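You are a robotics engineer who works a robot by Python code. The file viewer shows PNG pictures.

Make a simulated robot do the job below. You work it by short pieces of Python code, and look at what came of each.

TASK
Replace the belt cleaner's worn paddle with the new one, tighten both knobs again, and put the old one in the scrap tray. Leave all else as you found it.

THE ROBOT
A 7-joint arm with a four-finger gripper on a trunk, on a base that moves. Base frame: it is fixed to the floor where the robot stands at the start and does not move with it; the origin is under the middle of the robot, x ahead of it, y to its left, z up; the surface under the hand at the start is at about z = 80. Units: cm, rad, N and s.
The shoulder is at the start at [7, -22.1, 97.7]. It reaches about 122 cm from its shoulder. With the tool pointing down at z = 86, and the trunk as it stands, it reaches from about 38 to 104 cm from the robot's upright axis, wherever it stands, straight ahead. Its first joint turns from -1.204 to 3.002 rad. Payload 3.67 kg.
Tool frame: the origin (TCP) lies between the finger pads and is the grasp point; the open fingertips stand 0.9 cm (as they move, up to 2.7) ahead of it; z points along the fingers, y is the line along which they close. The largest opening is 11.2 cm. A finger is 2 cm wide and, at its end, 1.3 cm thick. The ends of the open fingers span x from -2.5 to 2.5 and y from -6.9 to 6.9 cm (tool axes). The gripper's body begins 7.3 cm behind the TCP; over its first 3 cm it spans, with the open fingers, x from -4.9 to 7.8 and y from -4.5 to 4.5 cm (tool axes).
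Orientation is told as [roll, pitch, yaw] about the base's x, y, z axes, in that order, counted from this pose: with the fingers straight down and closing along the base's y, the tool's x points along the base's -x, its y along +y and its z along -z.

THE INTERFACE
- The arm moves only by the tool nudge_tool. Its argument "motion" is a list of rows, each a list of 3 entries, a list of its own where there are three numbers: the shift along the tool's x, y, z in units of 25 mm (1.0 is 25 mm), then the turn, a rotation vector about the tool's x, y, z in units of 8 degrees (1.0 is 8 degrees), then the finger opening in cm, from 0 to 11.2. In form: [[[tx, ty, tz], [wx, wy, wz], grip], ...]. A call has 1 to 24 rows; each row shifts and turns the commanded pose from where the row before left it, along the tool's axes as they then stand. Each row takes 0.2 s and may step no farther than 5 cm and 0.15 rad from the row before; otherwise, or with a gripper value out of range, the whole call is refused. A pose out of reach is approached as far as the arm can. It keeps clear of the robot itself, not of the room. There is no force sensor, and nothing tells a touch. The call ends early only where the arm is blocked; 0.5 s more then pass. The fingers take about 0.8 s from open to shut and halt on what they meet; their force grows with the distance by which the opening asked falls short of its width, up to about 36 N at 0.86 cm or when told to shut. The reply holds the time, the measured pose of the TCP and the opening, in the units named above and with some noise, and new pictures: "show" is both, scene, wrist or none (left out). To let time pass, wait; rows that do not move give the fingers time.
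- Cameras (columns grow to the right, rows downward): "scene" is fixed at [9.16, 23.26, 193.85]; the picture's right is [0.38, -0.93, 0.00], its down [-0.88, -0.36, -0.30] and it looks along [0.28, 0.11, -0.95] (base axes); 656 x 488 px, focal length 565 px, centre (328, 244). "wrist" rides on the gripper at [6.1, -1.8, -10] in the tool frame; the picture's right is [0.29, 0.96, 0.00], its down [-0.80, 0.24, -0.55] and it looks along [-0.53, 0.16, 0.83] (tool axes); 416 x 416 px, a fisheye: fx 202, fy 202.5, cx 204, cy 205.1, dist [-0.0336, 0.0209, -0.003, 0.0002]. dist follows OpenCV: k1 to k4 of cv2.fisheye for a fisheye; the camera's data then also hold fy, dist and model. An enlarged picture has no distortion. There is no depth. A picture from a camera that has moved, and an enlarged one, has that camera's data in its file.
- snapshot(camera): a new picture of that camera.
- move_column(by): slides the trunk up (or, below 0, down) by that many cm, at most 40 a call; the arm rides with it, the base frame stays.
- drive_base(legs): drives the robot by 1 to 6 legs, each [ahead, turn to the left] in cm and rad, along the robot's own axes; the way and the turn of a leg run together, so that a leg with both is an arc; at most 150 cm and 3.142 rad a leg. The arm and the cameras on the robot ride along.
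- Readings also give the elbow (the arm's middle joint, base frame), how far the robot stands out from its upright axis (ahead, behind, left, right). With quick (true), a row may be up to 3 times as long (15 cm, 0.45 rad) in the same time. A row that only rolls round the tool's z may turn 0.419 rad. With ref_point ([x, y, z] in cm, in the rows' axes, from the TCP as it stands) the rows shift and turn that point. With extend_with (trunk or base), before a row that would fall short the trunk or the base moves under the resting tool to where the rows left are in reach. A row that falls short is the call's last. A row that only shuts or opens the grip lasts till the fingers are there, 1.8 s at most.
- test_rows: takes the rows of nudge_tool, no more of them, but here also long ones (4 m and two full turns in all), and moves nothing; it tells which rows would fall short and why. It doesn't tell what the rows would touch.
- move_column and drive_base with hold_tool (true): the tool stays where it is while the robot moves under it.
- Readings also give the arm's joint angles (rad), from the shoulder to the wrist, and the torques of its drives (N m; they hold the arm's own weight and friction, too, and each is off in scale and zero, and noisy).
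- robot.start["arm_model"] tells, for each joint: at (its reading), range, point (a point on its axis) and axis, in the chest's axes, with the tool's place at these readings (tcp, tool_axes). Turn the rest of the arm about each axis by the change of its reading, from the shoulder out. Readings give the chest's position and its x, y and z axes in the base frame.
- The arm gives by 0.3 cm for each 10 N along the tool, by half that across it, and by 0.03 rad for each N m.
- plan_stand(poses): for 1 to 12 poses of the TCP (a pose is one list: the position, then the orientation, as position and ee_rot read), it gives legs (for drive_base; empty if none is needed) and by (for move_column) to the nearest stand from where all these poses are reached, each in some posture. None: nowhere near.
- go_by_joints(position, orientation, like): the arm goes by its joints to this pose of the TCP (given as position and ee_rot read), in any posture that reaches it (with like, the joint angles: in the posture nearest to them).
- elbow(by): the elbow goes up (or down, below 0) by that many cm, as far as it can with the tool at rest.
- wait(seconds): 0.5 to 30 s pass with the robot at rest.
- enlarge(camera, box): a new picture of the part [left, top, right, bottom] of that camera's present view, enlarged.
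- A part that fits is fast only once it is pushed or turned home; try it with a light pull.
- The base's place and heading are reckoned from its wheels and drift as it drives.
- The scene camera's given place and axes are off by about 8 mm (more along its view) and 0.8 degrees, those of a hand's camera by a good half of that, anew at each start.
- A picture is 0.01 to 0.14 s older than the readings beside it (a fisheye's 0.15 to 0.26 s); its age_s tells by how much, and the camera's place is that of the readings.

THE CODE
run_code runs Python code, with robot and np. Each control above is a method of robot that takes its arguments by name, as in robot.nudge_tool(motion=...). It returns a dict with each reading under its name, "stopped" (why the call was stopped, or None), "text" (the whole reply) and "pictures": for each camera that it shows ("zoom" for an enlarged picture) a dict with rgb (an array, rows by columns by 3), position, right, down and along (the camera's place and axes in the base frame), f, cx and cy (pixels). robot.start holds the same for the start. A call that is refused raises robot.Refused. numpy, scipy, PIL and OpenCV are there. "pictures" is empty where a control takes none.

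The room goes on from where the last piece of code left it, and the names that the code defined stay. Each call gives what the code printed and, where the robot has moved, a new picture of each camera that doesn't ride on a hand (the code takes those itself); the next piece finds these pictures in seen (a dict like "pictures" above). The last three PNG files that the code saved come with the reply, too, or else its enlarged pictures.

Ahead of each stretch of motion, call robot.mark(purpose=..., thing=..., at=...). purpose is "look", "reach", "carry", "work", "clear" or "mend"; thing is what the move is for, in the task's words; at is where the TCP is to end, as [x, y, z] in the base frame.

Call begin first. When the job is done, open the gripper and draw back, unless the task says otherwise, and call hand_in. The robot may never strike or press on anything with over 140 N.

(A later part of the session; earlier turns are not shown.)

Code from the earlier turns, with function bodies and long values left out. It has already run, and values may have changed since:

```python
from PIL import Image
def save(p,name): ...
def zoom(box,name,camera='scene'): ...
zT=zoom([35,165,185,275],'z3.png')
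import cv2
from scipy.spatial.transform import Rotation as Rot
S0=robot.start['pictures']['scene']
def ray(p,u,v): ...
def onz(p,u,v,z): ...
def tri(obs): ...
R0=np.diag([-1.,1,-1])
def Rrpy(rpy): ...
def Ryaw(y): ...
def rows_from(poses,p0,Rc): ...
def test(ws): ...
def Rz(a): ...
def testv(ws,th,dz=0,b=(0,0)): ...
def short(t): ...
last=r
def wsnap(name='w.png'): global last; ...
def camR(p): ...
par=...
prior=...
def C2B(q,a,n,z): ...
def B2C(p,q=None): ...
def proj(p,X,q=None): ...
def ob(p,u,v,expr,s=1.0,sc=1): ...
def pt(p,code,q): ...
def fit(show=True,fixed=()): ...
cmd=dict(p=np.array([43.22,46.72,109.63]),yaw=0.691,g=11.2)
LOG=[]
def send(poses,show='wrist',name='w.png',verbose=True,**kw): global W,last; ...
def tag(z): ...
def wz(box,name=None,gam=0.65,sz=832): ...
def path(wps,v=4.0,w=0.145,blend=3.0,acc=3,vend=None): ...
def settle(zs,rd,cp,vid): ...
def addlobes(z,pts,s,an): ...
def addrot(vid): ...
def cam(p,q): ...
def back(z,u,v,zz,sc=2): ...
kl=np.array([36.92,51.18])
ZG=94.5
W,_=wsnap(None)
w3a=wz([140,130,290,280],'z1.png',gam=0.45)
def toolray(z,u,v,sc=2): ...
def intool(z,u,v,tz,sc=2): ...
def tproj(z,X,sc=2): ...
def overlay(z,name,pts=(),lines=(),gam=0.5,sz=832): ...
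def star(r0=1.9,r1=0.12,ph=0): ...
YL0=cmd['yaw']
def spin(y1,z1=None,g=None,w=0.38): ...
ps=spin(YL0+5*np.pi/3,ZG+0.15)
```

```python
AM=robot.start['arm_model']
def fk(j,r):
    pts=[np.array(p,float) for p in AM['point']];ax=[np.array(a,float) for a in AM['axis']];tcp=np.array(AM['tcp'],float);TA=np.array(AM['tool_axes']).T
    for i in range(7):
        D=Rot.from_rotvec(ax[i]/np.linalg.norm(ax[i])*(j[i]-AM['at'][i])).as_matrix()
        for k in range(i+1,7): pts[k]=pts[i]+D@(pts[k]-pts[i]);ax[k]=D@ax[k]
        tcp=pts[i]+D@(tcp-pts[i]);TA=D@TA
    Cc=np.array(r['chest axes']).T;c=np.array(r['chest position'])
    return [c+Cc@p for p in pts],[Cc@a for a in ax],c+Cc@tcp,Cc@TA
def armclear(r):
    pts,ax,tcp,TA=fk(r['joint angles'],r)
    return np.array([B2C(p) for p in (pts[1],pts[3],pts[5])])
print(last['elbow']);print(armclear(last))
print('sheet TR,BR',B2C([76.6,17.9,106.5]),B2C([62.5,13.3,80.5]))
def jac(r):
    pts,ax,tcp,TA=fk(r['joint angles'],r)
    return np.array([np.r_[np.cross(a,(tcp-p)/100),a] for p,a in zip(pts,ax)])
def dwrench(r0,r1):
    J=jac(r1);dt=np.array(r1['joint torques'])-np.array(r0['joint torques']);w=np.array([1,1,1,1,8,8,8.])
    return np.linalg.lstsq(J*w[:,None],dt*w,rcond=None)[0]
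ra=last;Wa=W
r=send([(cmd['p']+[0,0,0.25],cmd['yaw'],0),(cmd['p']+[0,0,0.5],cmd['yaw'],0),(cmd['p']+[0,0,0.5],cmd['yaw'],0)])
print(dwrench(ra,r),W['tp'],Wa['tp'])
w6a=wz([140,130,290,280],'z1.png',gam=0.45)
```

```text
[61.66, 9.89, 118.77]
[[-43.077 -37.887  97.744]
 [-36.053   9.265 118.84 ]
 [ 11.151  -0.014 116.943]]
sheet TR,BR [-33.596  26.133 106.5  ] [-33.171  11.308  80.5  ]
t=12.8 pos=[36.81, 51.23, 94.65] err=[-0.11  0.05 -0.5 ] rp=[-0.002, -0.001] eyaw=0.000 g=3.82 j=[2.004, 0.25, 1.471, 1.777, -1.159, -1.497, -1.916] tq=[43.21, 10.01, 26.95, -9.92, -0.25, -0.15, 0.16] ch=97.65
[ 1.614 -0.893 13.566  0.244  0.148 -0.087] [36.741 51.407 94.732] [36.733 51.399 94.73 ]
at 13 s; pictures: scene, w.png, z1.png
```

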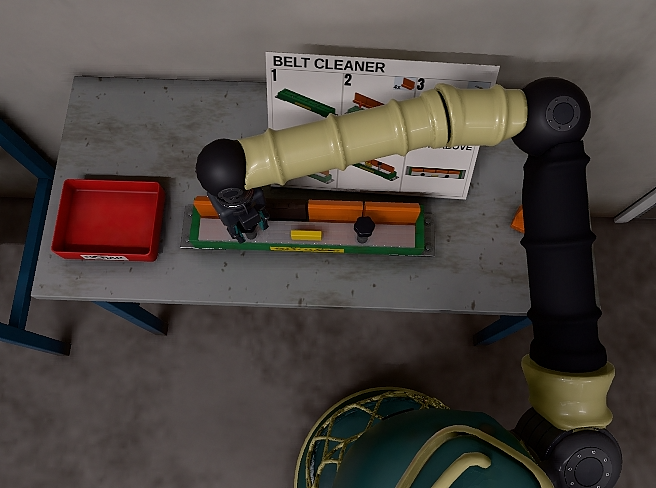

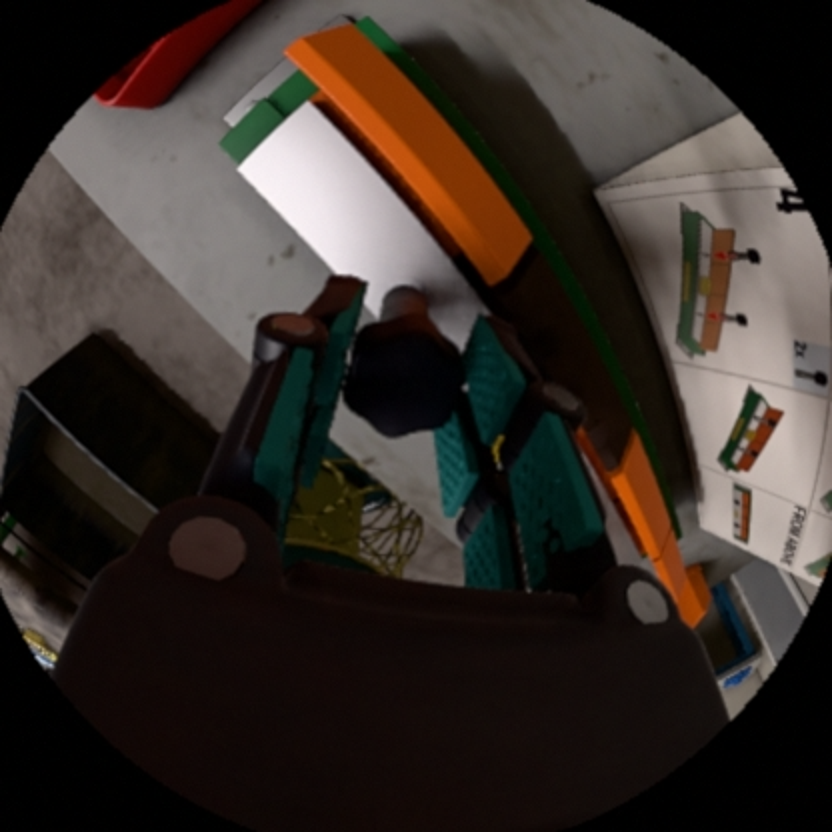

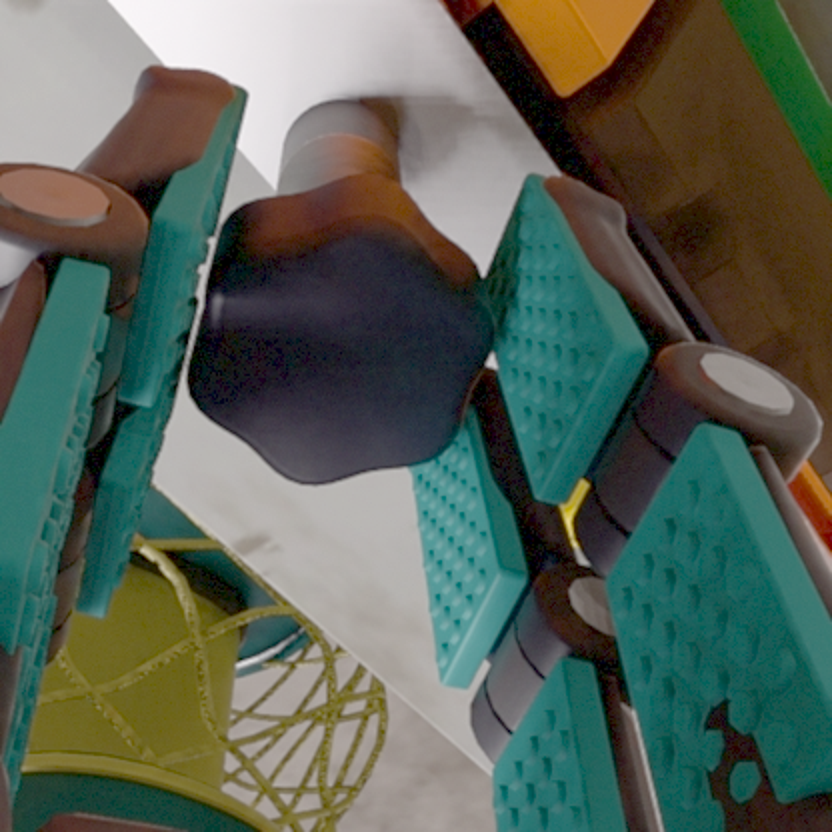

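```python
def tst(poses):
    return robot.test_rows(motion=rows_from([(p,Ryaw(y),g) for p,y,g in poses],cmd['p'],Ryaw(cmd['yaw'])))['text']
def hold(n=1): return [(cmd['p'].copy(),cmd['yaw'],cmd['g'])]*n
ps=spin(YL0+2*np.pi,ZG+0.2);print(tst(ps))
r=send(ps+[ps[-1]])
print(armclear(r),dwrench(ra,r),W['tp'])
```

```text
every row is in reach
t=14.1 pos=[36.84, 51.23, 94.78] err=[-0.08  0.05  0.08] rp=[-0.002, 0.0] eyaw=0.000 g=3.82 j=[1.902, 0.253, 1.585, 1.773, -1.236, -1.6, -2.927] tq=[37.87, 2.73, 21.33, -4.41, 0.42, -0.4, 0.11] ch=97.67
[[-43.08  -37.929  97.674]
 [-35.595  10.88  114.384]
 [ 11.211  -0.083 117.009]] [-6.323 -0.612  1.549 -0.413 -1.228 -0.04 ] [36.739 51.31  94.728]
at 14 s; pictures: scene, w.png
```

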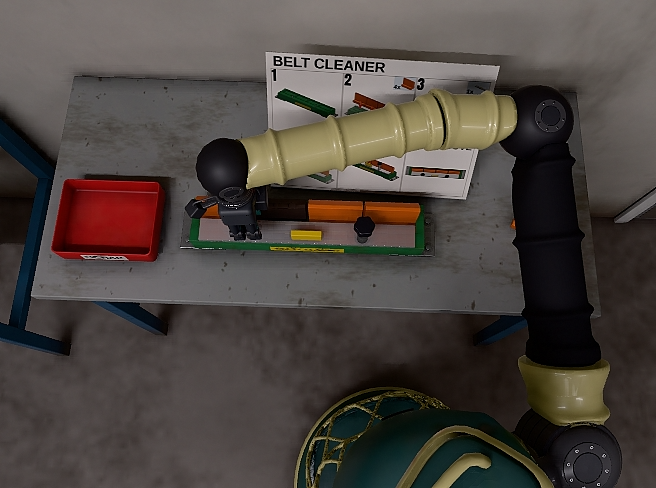

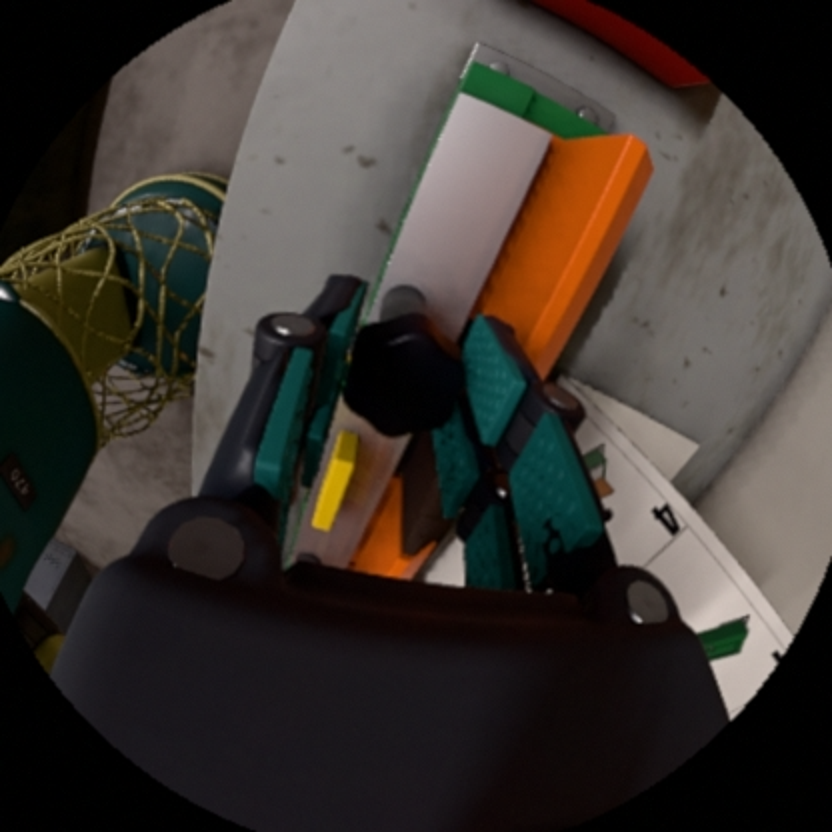

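```python
def rewind(y1,z,g_open=5.3,show='none'):
    p=cmd['p'].copy();p[2]=z
    ps=[(cmd['p'].copy(),cmd['yaw'],g_open)]
    g0=cmd['g'];cmd['g']=g_open
    ps+=spin(y1,z,w=0.41);cmd['g']=g0
    ps+=[(p,y1,0.0)]
    return send(ps,show=show)
r=rewind(YL0,ZG+0.18)
print(armclear(r)[1])
if not r['stopped']:
    ps=spin(YL0+2*np.pi,ZG+0.45,w=0.41)
    p=ps[-1][0]+[0,0,0.3]
    rb=LOG[-2][3]
    r=send(ps+[(p,ps[-1][1],0),(p,ps[-1][1],0)])
    print(armclear(r)[1],dwrench(rb,r),W['tp'])
```

```text
t=19.3 pos=[36.84, 51.22, 94.76] err=[-0.08  0.04  0.08] rp=[0.001, 0.001] eyaw=-0.001 g=3.82 j=[2.737, -0.202, 0.613, 1.775, -0.094, -0.923, 2.525] tq=[26.31, 26.3, 1.18, -13.83, -0.07, 0.09, 0.13] ch=97.68
[-23.654 -20.884 142.959]
t=23.2 pos=[36.89, 51.1, 94.88] err=[-0.03 -0.08 -0.37] rp=[-0.001, 0.002] eyaw=0.000 g=3.82 j=[1.897, 0.255, 1.593, 1.773, -1.239, -1.607, -2.925] tq=[43.65, 5.68, 28.37, -6.93, 0.11, -0.08, 0.0] ch=97.63
[-35.63   11.021 114.096] [ 2.114 -0.636 12.099  0.591  0.42   0.113] [36.727 51.343 94.858]
at 23 s; pictures: scene, w.png
```

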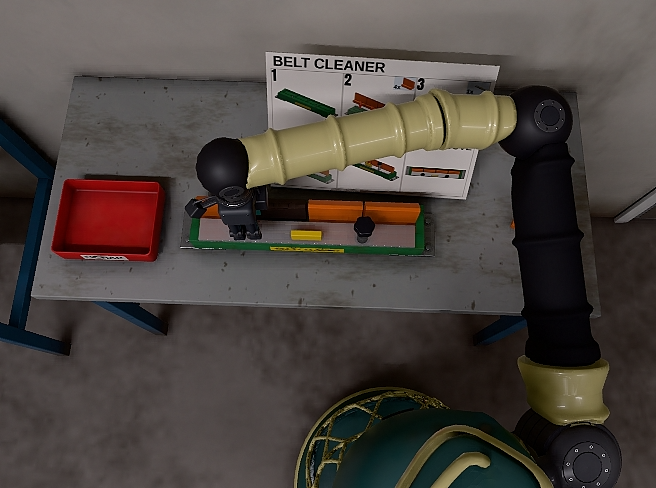

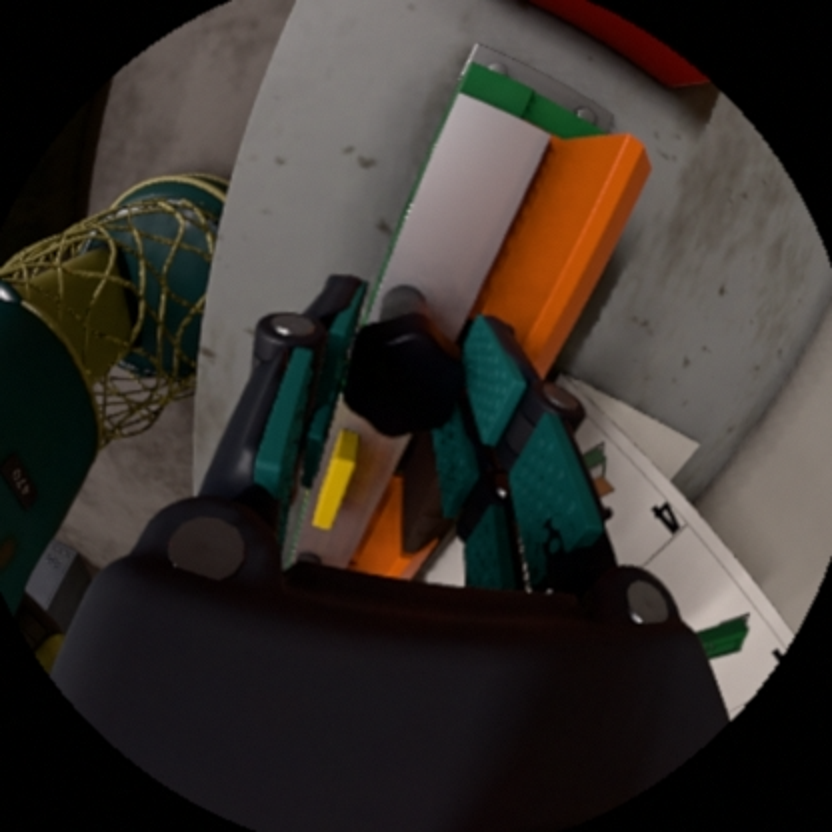

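```python
def rewind(y1,z,g_open=5.3,show='none'):
    p=cmd['p'].copy();p[2]=z
    sv=dict(cmd)
    ps=[(p,cmd['yaw'],cmd['g']),(p,cmd['yaw'],g_open)] if abs(cmd['p'][2]-z)>0.15 else [(cmd['p'].copy(),cmd['yaw'],g_open)]
    cmd['g']=g_open;cmd['p']=ps[-1][0]
    ps+=spin(y1,z,w=0.41);cmd.update(sv)
    ps+=[(p,y1,0.0)]
    return send(ps,show=show)
PITCH=0.14
def unscrew_turn(n,y0,z0,span=2*np.pi):
    # n = turns already made
    r=rewind(y0,z0+PITCH*n)
    if r['stopped']: return None
    ps=spin(y0+span,z0+PITCH*(n+1)+0.1,w=0.41)
    p=ps[-1][0]+[0,0,0.35]
    r=send(ps+[(p,ps[-1][1],0),(p,ps[-1][1],0)])
    dz=r['position'][2]-cmd['p'][2];print('dz',dz,dwrench(rb,r),W['tp'])
    return dz
dz=unscrew_turn(2,YL0,ZG)
```

```text
t=28.1 pos=[36.86, 51.13, 94.92] err=[-0.06 -0.05  0.14] rp=[0.002, 0.003] eyaw=-0.002 g=3.82 j=[2.73, -0.192, 0.625, 1.773, -0.117, -0.927, 2.545] tq=[26.47, 25.51, 1.69, -13.8, 0.11, 0.02, 0.16] ch=97.7
t=32.0 pos=[36.88, 51.27, 95.01] err=[-0.04  0.09 -0.36] rp=[-0.003, 0.002] eyaw=0.004 g=3.82 j=[1.888, 0.253, 1.602, 1.773, -1.246, -1.614, -2.927] tq=[43.7, 5.6, 28.72, -6.67, 0.17, -0.18, 0.19] ch=97.79
dz -0.3599999999999852 [ 1.543 -1.384 12.357  0.637  0.291 -0.077] [36.782 51.429 95.008]
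at 32 s; pictures: scene, w.png
```

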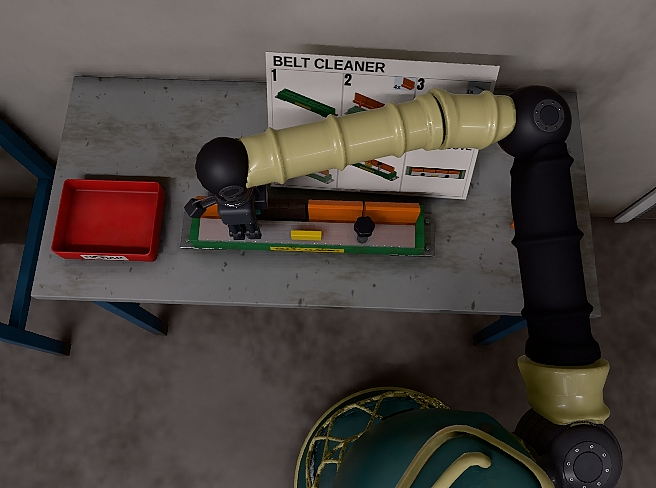

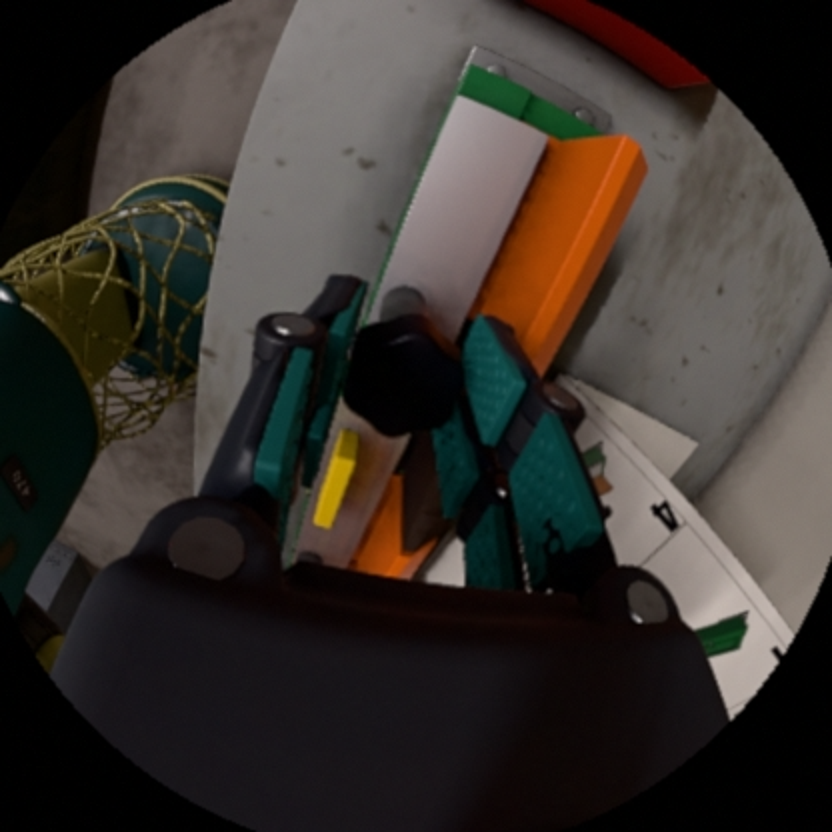

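```python
PITCH=0.15
nL=3
for i in range(2):
    dz=unscrew_turn(nL,YL0,ZG);nL+=1
    if dz is None or dz>-0.18: break
print(nL)
```

```text
t=36.9 pos=[36.85, 51.32, 95.26] err=[-0.07  0.14  0.31] rp=[0.003, -0.002] eyaw=-0.001 g=3.82 j=[2.724, -0.18, 0.637, 1.772, -0.143, -0.934, 2.569] tq=[25.64, 26.65, 2.09, -14.3, -0.05, -0.29, 0.07] ch=97.8
t=40.8 pos=[36.92, 51.3, 95.22] err=[ 0.    0.12 -0.33] rp=[-0.001, 0.002] eyaw=0.007 g=3.82 j=[1.881, 0.253, 1.613, 1.773, -1.251, -1.625, -2.925] tq=[43.72, 5.62, 28.32, -6.77, -0.01, -0.1, 0.15] ch=97.79
dz -0.3299999999999841 [ 1.875 -0.975 11.876  0.721  0.269 -0.037] [36.876 51.49  95.267]
t=46.1 pos=[36.85, 51.33, 95.41] err=[-0.07  0.15  0.31] rp=[0.001, 0.001] eyaw=-0.002 g=3.82 j=[2.712, -0.162, 0.653, 1.768, -0.169, -0.941, 2.588] tq=[26.88, 25.53, 2.97, -13.4, 0.04, -0.01, 0.13] ch=97.73
t=50.3 pos=[36.87, 51.18, 96.1] err=[-0.05  0.    0.4 ] rp=[0.001, 0.002] eyaw=0.004 g=3.82 j=[1.883, 0.251, 1.627, 1.765, -1.248, -1.639, -2.923] tq=[38.6, 4.38, 21.84, -5.42, 0.13, -0.2, 0.13] ch=97.55
dz 0.4000000000000057 [ 2.123 -0.249  1.185  0.389  0.36  -0.02 ] [36.854 51.322 95.869]
5
at 50 s; pictures: scene, w.png
```

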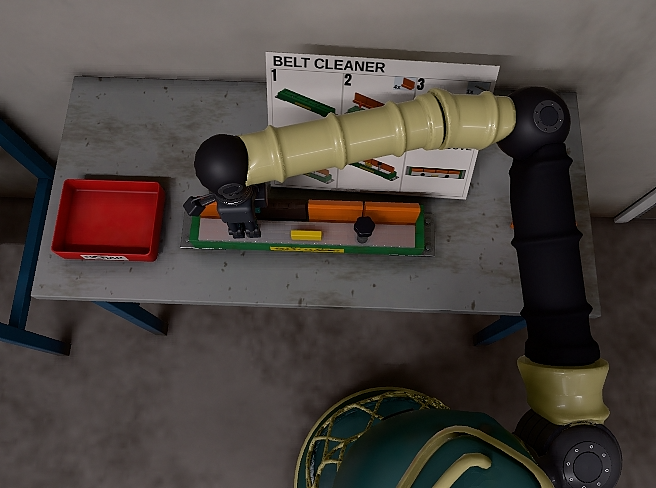

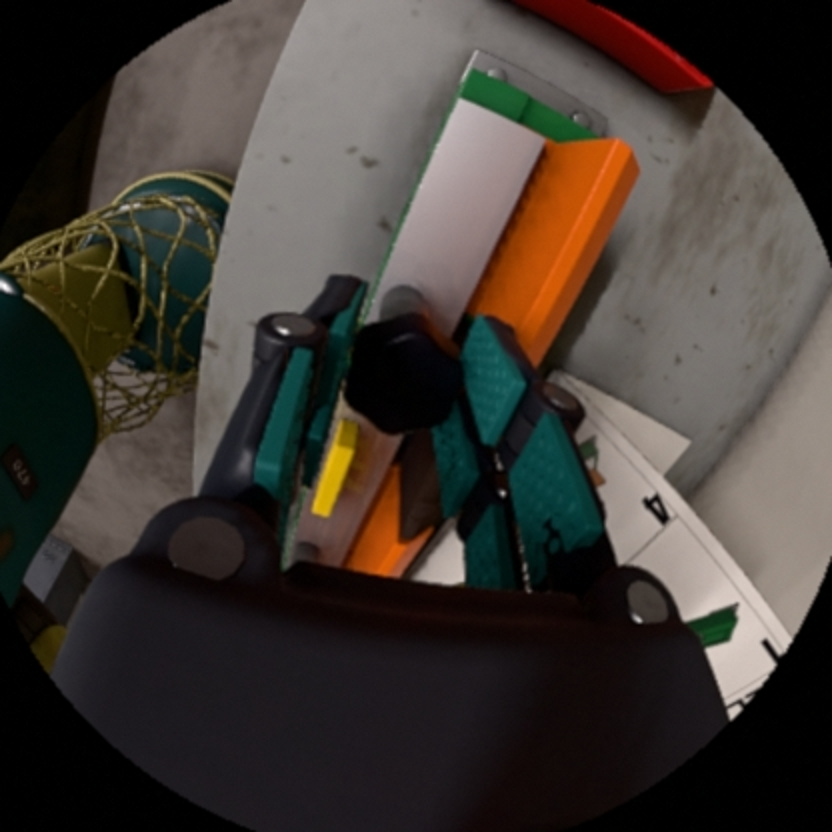

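```python
KLread=np.mean([l[3]['position'][:2] for l in LOG[2:]],axis=0);print('knob L in readings',KLread)
w7a=wz([140,130,290,280],'z1.png',gam=0.45)
cmd['p']=cmd['p']+[-0.04,0.08,0.28]
print('tray corner',B2C(back(zT,530,425,79.5,1)),B2C(back(zT,128,413,79.5,1)),'rim',[B2C(back(zT,u,v,85,1)) for u,v in((505,397),(545,78))],'edge',B2C(back(S0,32,296,79.5,1)),B2C(back(S0,600,316,79.5,1)))
PL=C2B(par,26.3,-7.2,89.3);YPL=YL0+np.pi
ps=path([(cmd['p']+[0,0,3.2],cmd['yaw'],0,1.6),([PL[0],PL[1],97.5],YPL,0,3.5),(PL,YPL,0,2.5)],w=0.38,blend=1.5)
print(len(ps),tst(ps))
robot.mark(purpose='carry',thing='left knob',at=[PL[0],PL[1],88.5])
r=send(ps+[ps[-1]]);rc=r
print(W['tp'],armclear(r)[1])
```

```text
knob L in readings [36.858 51.241]
tray corner [31.716 -4.614 79.5  ] [51.141 -4.69  79.5  ] rim [array([31.242, -4.817, 85.   ]), array([31.391, 11.107, 85.   ])] edge [ 56.392 -12.899  79.5  ] [-60.277 -12.994  79.5  ]
15 every row is in reach
Traceback (most recent call last):
  File "code26", line 10, in <module>
    r=send(ps+[ps[-1]]);rc=r
  File "code13", line 11, in send
    r=robot.nudge_tool(motion=rows,show=(show if fin else 'none'),**kw)
Refused: row 3 steps farther than a row can; nothing moved
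at 50 s; pictures: scene, z1.png
```

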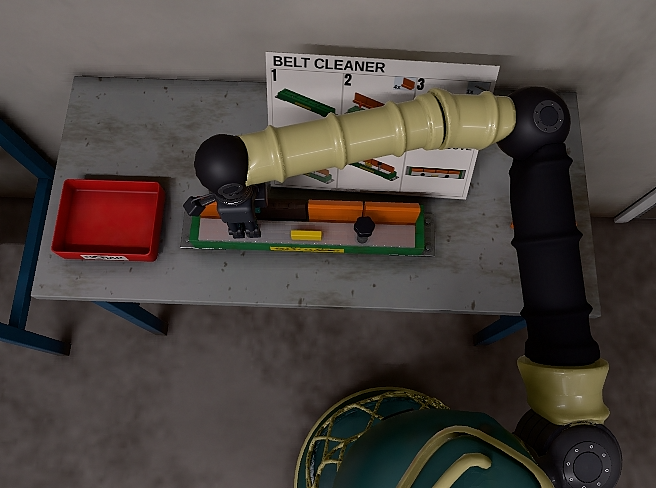

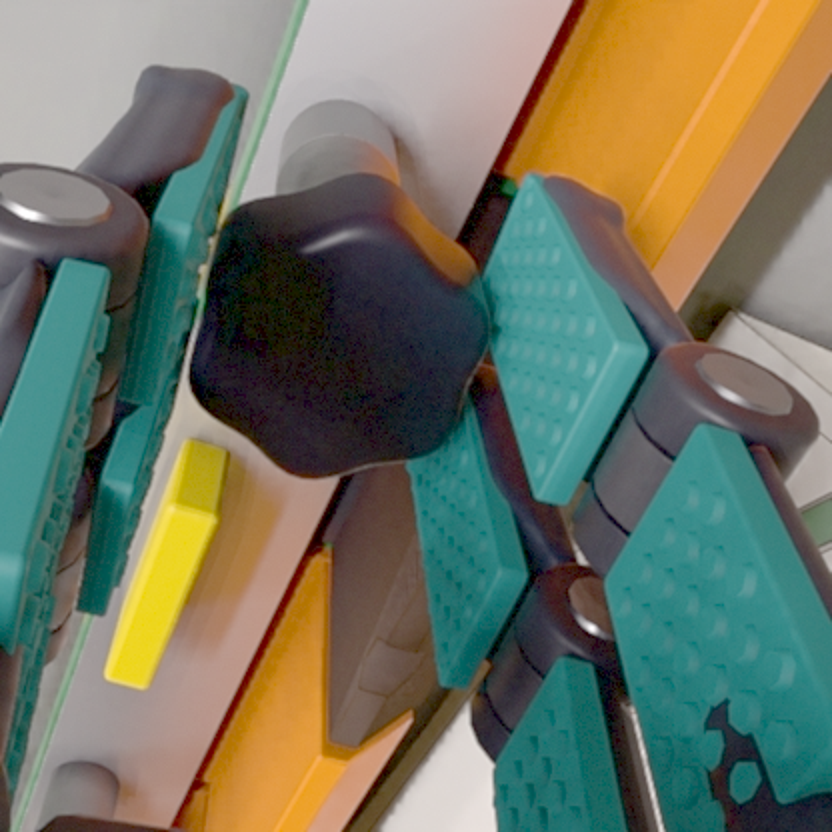

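```python
PL=C2B(par,25.5,-7.5,89.2);YPL=YL0+4*np.pi/3
ps=path([(cmd['p']+[0,0,3.2],cmd['yaw']-0.1,0,1.6),([PL[0],PL[1],97.5],YPL+0.55,0,3.5),(PL,YPL,0,2.5)],blend=1.5)
print(len(ps),tst(ps))
robot.mark(purpose='carry',thing='left knob',at=[PL[0],PL[1],88.5])
r=send(ps+[ps[-1]]);rc=r
print(W['tp'],armclear(r)[1])
```

```text
18 every row is in reach
t=54.4 pos=[24.89, 62.31, 89.33] err=[-0.114  0.122  0.13 ] rp=[0.004, -0.001] eyaw=0.006 g=3.82 j=[2.051, -0.075, 1.342, 1.56, -1.072, -1.342, -0.846] tq=[36.14, 16.22, 20.27, -8.24, 0.07, -0.07, 0.02] ch=97.56
[24.9   62.389 89.188] [-20.515   2.971 120.651]
at 54 s; pictures: scene, w.png
```

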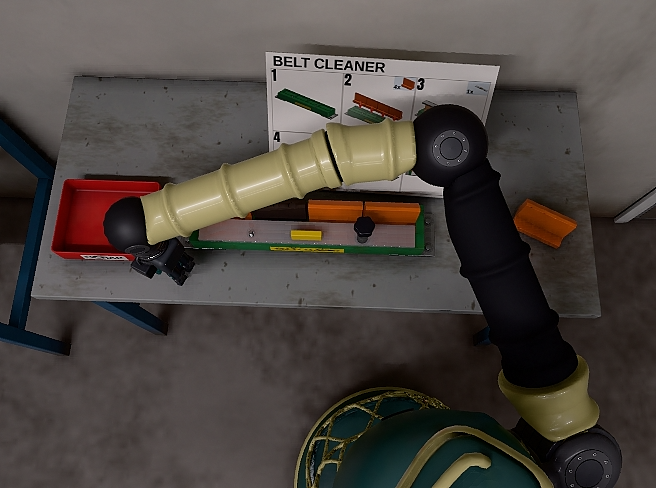

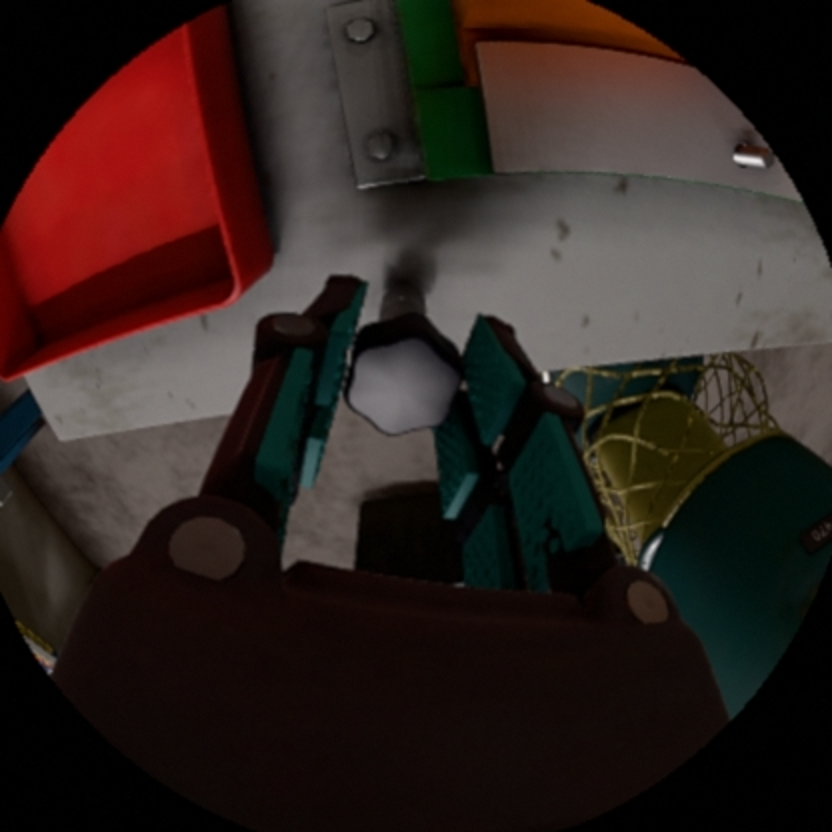

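```python
W8=W
w8a=wz([350,55,400,100],'z1.png',gam=0.6)
w8b=wz([155,0,275,110],'z2.png',gam=0.5)
settle([W8,w8a,w8b],last['position'],cmd['p'],8);addrot(8)
r=send([(cmd['p']+[0,0,-0.35],cmd['yaw'],0),(cmd['p']+[0,0,-0.65],cmd['yaw'],0),(cmd['p']+[0,0,-0.65],cmd['yaw'],0)],name=None)
print(dwrench(rc,r),W['tp'])
```

```text
t=55.1 pos=[24.85, 62.24, 88.62] err=[-0.154  0.052  0.07 ] rp=[0.004, 0.001] eyaw=0.008 g=3.82 j=[2.047, -0.077, 1.335, 1.562, -1.075, -1.333, -0.846] tq=[36.61, 16.27, 20.41, -7.68, -0.01, -0.06, 0.08] ch=97.56
[-0.309 -2.119  0.138  0.535 -0.143 -0.061] [24.79  62.27  88.497]
at 55 s; pictures: scene, z1.png, z2.png
```

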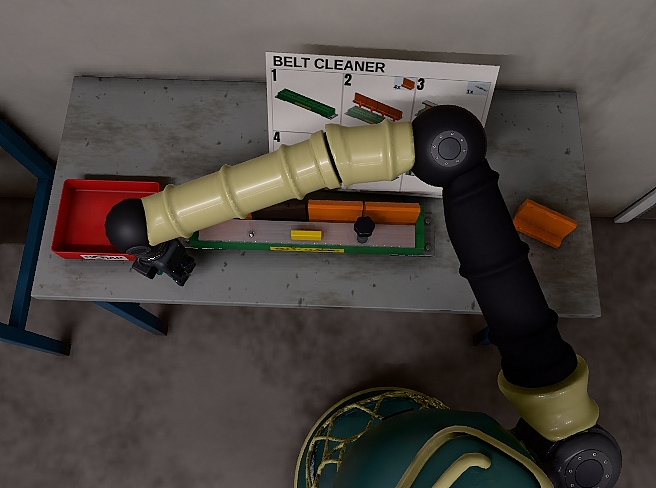

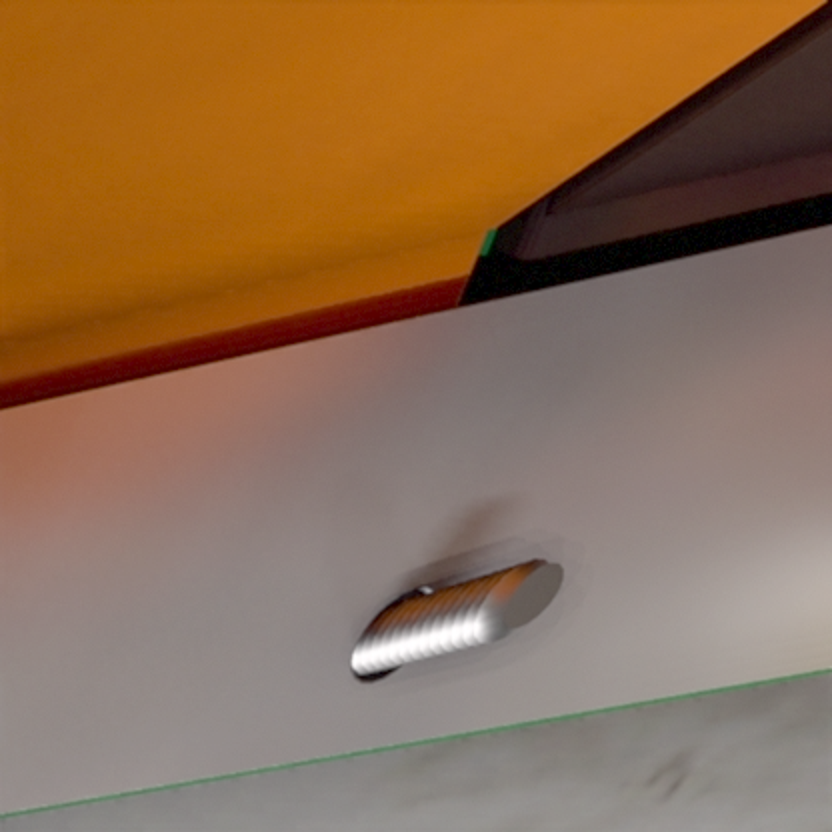

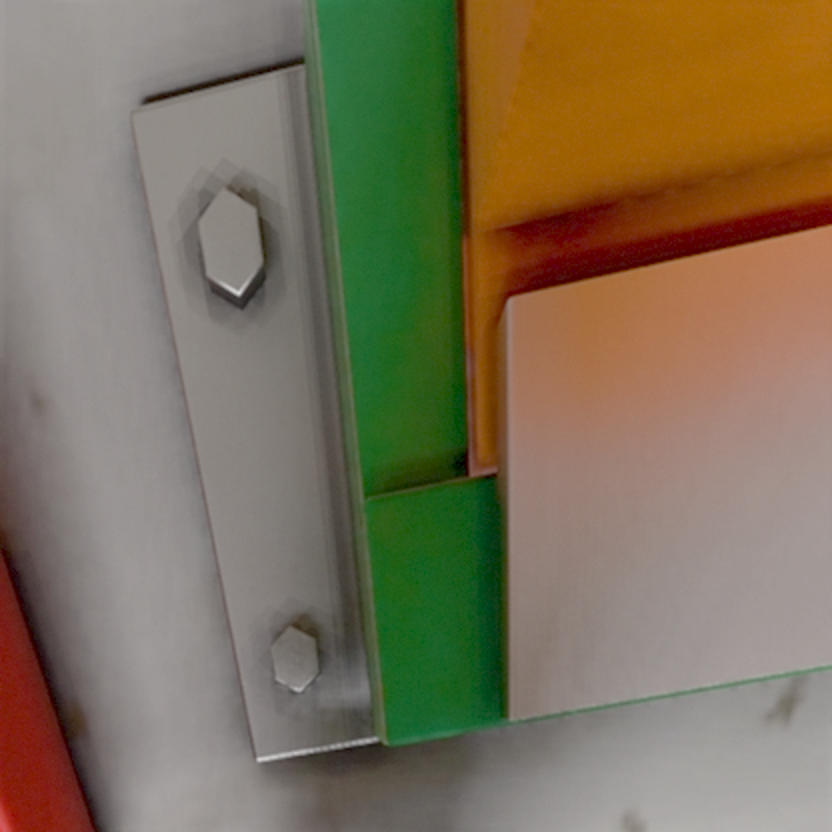

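```python
r=send([(cmd['p']+[0,0,-0.35],cmd['yaw'],0),(cmd['p']+[0,0,-0.35],cmd['yaw'],0)],name=None)
print(dwrench(rc,r),W['tp'])
prior['r2z']=(0.01,0.015);prior['v2z']=(0.05,0.1);prior['r1z']=(-0.003,0.01);prior['v1x']=(0,.15);prior['v1y']=(0,.15)
par.update(zs=87.1)
for u,v,e in [(257,760,'C(ph,nlf,zl)'),(131,112,'C(ph,nlb,zl)'),(387,745,'C(gh,ngf,zg)'),(511,719,'C(bh,nbf,zb)'),(511,298,'C(bh,nbb,zb)')]: ob(w8b,u,v,e,1.2,2)
for u,v,e in [(531,594,'C(ka,0,zs)'),(393,636,'C(ka,0,zb)')]: ob(w8a,u,v,e,2,2)
fit()
```

```text
t=55.6 pos=[24.87, 62.12, 88.52] err=[-0.134 -0.068  0.32 ] rp=[0.003, 0.001] eyaw=0.008 g=3.82 j=[2.047, -0.077, 1.333, 1.562, -1.077, -1.33, -0.846] tq=[33.79, 14.38, 16.25, -6.64, -0.11, -0.01, 0.06] ch=97.57
[ 0.005 -0.488 -6.886  0.271 -0.145 -0.048] [24.955 62.303 88.403]
cx=40.619(0.088) cy=40.855(0.099) phi=0.346(0.004) zt=79.778(0.250) bh=21.628(0.096) nbf=-1.410(0.038) nbb=3.107(0.038) zb=85.975(0.171) gh=23.649(0.111) ngf=-1.467(0.040) ngb=7.912(0.070) zg=85.078(0.196) zgb=84.877(0.211) ka=11.084(0.056) zk=93.699(0.166) kr=1.918(0.027) aL=0.966(0.016) aR=0.890(50.000) zp=91.564(0.162) npf=4.017(0.034) npt=4.668(0.039) npb=6.368(0.048) zpb=89.732(0.179) pl=10.510(0.055) pp=11.089(0.052) hh=2.980(0.027) nhf=-0.737(0.039) nhb=0.293(0.036) zh=88.649(0.177) ph=26.656(0.123) nlf=-1.467(0.050) nlb=7.938(0.072) zl=80.165(0.213) wx=0.002(0.057) wy=0.075(0.046) wz=0.135(0.105) wrx=0.002(0.003) wry=0.004(0.003) wrz=0.005(0.003) sx=-0.128(0.431) sy=0.354(0.382) sz=-0.495(0.420) srx=0.003(0.004) sry=0.001(0.003) srz=0.004(0.004) dx=0.043(0.242) dy=-0.162(0.347) dth=-0.008(0.007) fo=2.470(0.025) fi=0.513(0.021) fy=5.603(0.036) fz=0.889(0.079) zw=91.588(0.183) v0x=0.001(0.060) v0y=-0.003(0.060) v0z=-0.018(0.062) v1x=-0.070(0.088) v1y=0.131(0.112) v1z=0.024(0.060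) v2x=0.002(0.051) v2y=0.009(0.054) v2z=0.190(0.072) fy6=3.018(0.025) fz6=2.480(0.099) zkb=92.300(50.000) r0x=-0.001(0.003) r0y=-0.001(0.003) r0z=0.001(0.006) r1x=-0.001(0.002) r1y=0.002(0.003) r1z=-0.002(0.004) r2x=0.002(0.003) r2y=-0.001(0.003) r2z=0.020(0.005) pn=0.000(50.000) v8x=0.008(0.055) v8y=-0.025(0.060) v8z=-0.036(0.068) r8x=-0.001(0.003) r8y=0.001(0.003) r8z=-0.004(0.004) zs=87.555(0.165)
rms 0.6802545349419613
C(-ka,0,zk) [343. 230.] [2.569 0.785]
C(bh,nbf,zb) [125. 311.] [-0.693 -2.409]
K(1,aL+2*np.pi/3) [139. 116.] [-2.148  0.659]
K(1,aL+-1*np.pi/3) [226. 215.] [-1.446 -1.681]
K(1,aL+-2*np.pi/3) [166. 225.] [-2.136 -0.938]
at 56 s; pictures: scene
```

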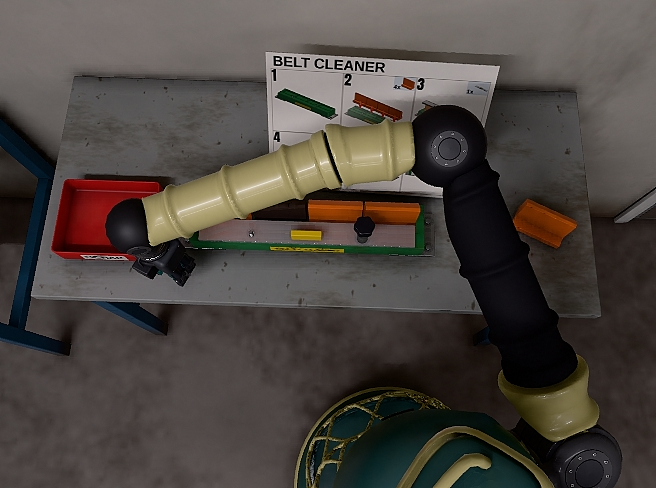

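```python
ZPL=88.42
KR=C2B(par,-par['ka'],0,par['zk']);print(KR,C2B(par,par['ka'],0,par['zk']))
for y0 in (-1.225,-1.225-np.pi/3):
    h=np.array([KR[0],KR[1],99.5]);g=np.array([KR[0],KR[1],94.6])
    ps=[(cmd['p']+[0,0,6],cmd['yaw'],5.6),((cmd['p']+h)/2+[0,0,3],(cmd['yaw']+y0)/2,5.6),(h,y0,5.6),(g,y0,5.6)]+[(g,y0+k*np.pi/3,5.6) for k in range(1,7)]
    print(y0,tst(ps))
```

```text
[44.383 30.429 93.699] [36.856 51.281 93.699]
-1.225 every row is in reach
-2.272197551196598 would fall short: row 3, 4, 5 (row 3: joint 1, 7 at its end (1 is at the shoulder); short by 3.3 cm and 0.471 rad; another posture of the arm reaches the last pose; with extend_with the robot looks for a place from which the rows are in reach)
at 56 s; pictures: scene
```

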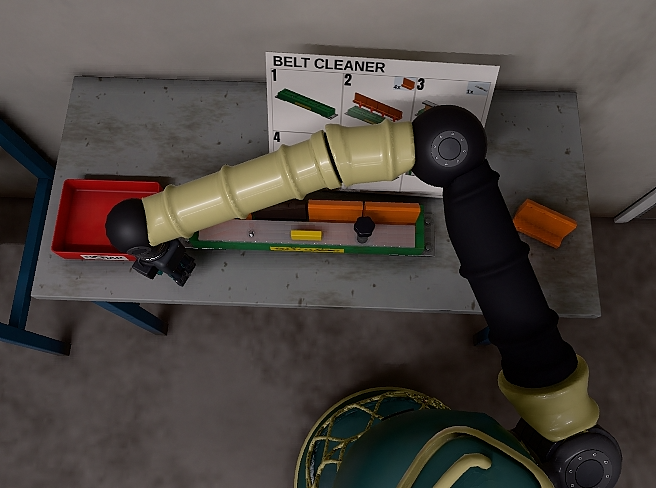

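```python
robot.mark(purpose='clear',thing='left knob',at=[PL[0],PL[1],93.5])
p=cmd['p'].copy();p[2]=88.36
r=send([(p,cmd['yaw'],3.6),(p,cmd['yaw'],4.2),(p,cmd['yaw'],5.0),(p,cmd['yaw'],5.8),(p,cmd['yaw'],5.8)],name=None)
PLc=cmd['p'].copy();w9a=wz([140,130,290,280],'z1.png',gam=0.45)
YR0=-1.225;kr=np.array([KR[0]+0.05,KR[1]-0.07])
robot.mark(purpose='reach',thing='right knob',at=[kr[0],kr[1],94.6])
ps=path([(cmd['p']+[0,0,6.5],cmd['yaw'],5.8,2.5),([kr[0],kr[1],99.5],YR0,6.0,4.0)],w=0.27,blend=2.5)
print(len(ps))
r=send(ps+[ps[-1]],quick=True)
```

```text
t=56.9 pos=[24.89, 62.25, 88.42] err=[-0.114  0.062  0.06 ] rp=[0.001, 0.0] eyaw=-0.001 g=5.8 j=[2.049, -0.077, 1.332, 1.564, -1.075, -1.328, -0.838] tq=[35.85, 15.37, 19.43, -7.98, 0.08, -0.11, 0.08] ch=97.56
20
t=61.6 pos=[44.42, 30.36, 99.51] err=[-0.013  0.001  0.01 ] rp=[-0.004, -0.003] eyaw=0.006 g=5.89 j=[2.958, 0.112, 0.464, 2.122, -0.225, -0.92, 2.494] tq=[19.92, 5.13, 3.88, -13.88, 0.1, -0.05, 0.03] ch=97.6
at 62 s; pictures: scene, z1.png, w.png
```

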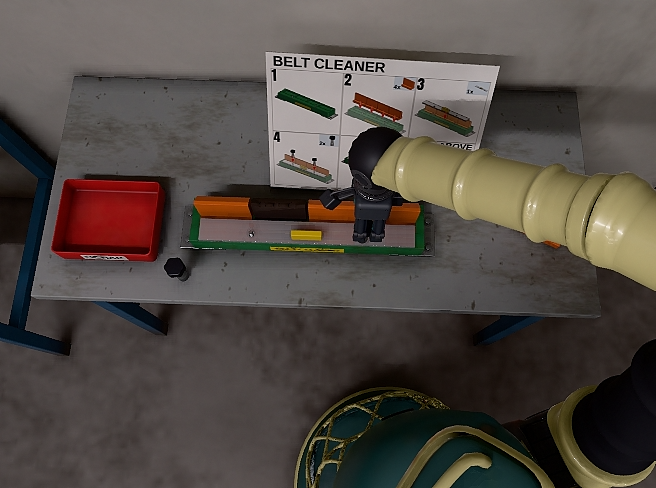

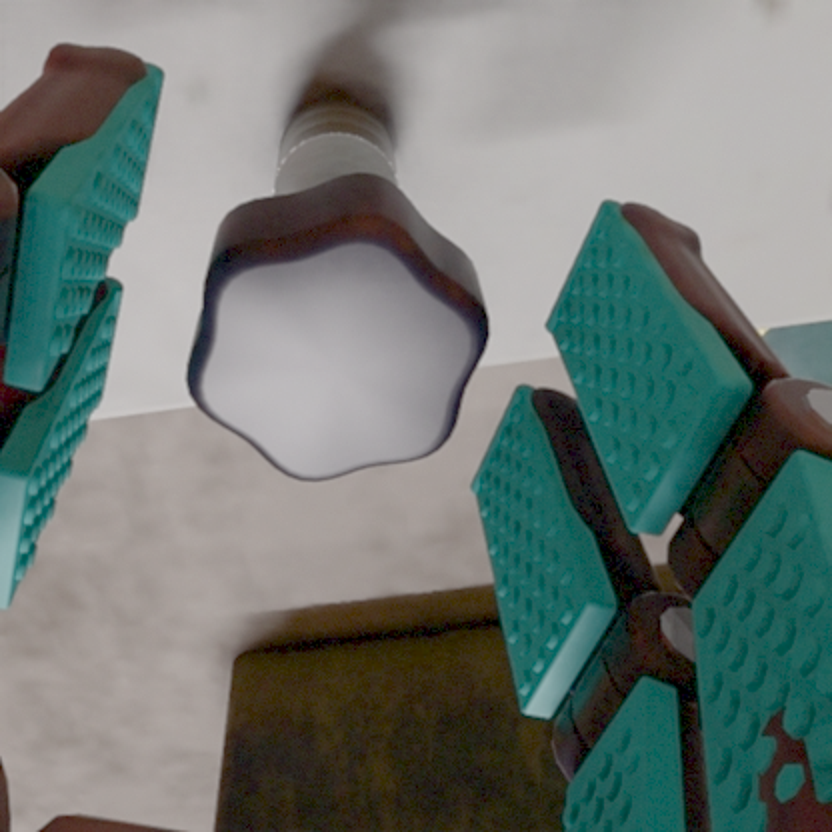

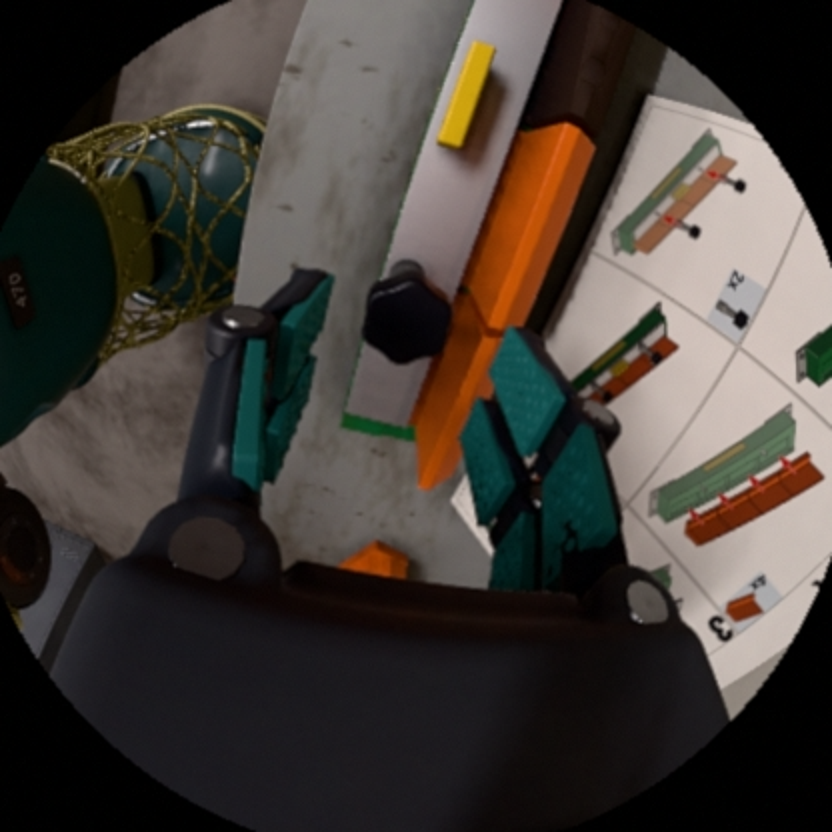

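```python
W10=W
w10a=wz([145,115,275,245],'z1.png',gam=0.5)
w10b=wz([200,5,310,115],'z2.png')
settle([W10,w10a,w10b],last['position'],cmd['p'],10);addrot(10)
print(w10a['tp'],Rot.from_matrix(W['tR']@R0.T).as_euler('xyz'))
```

```text
[44.436 30.402 99.433] [-0.004 -0.001 -1.22 ]
at 62 s; pictures: z1.png, z2.png
```

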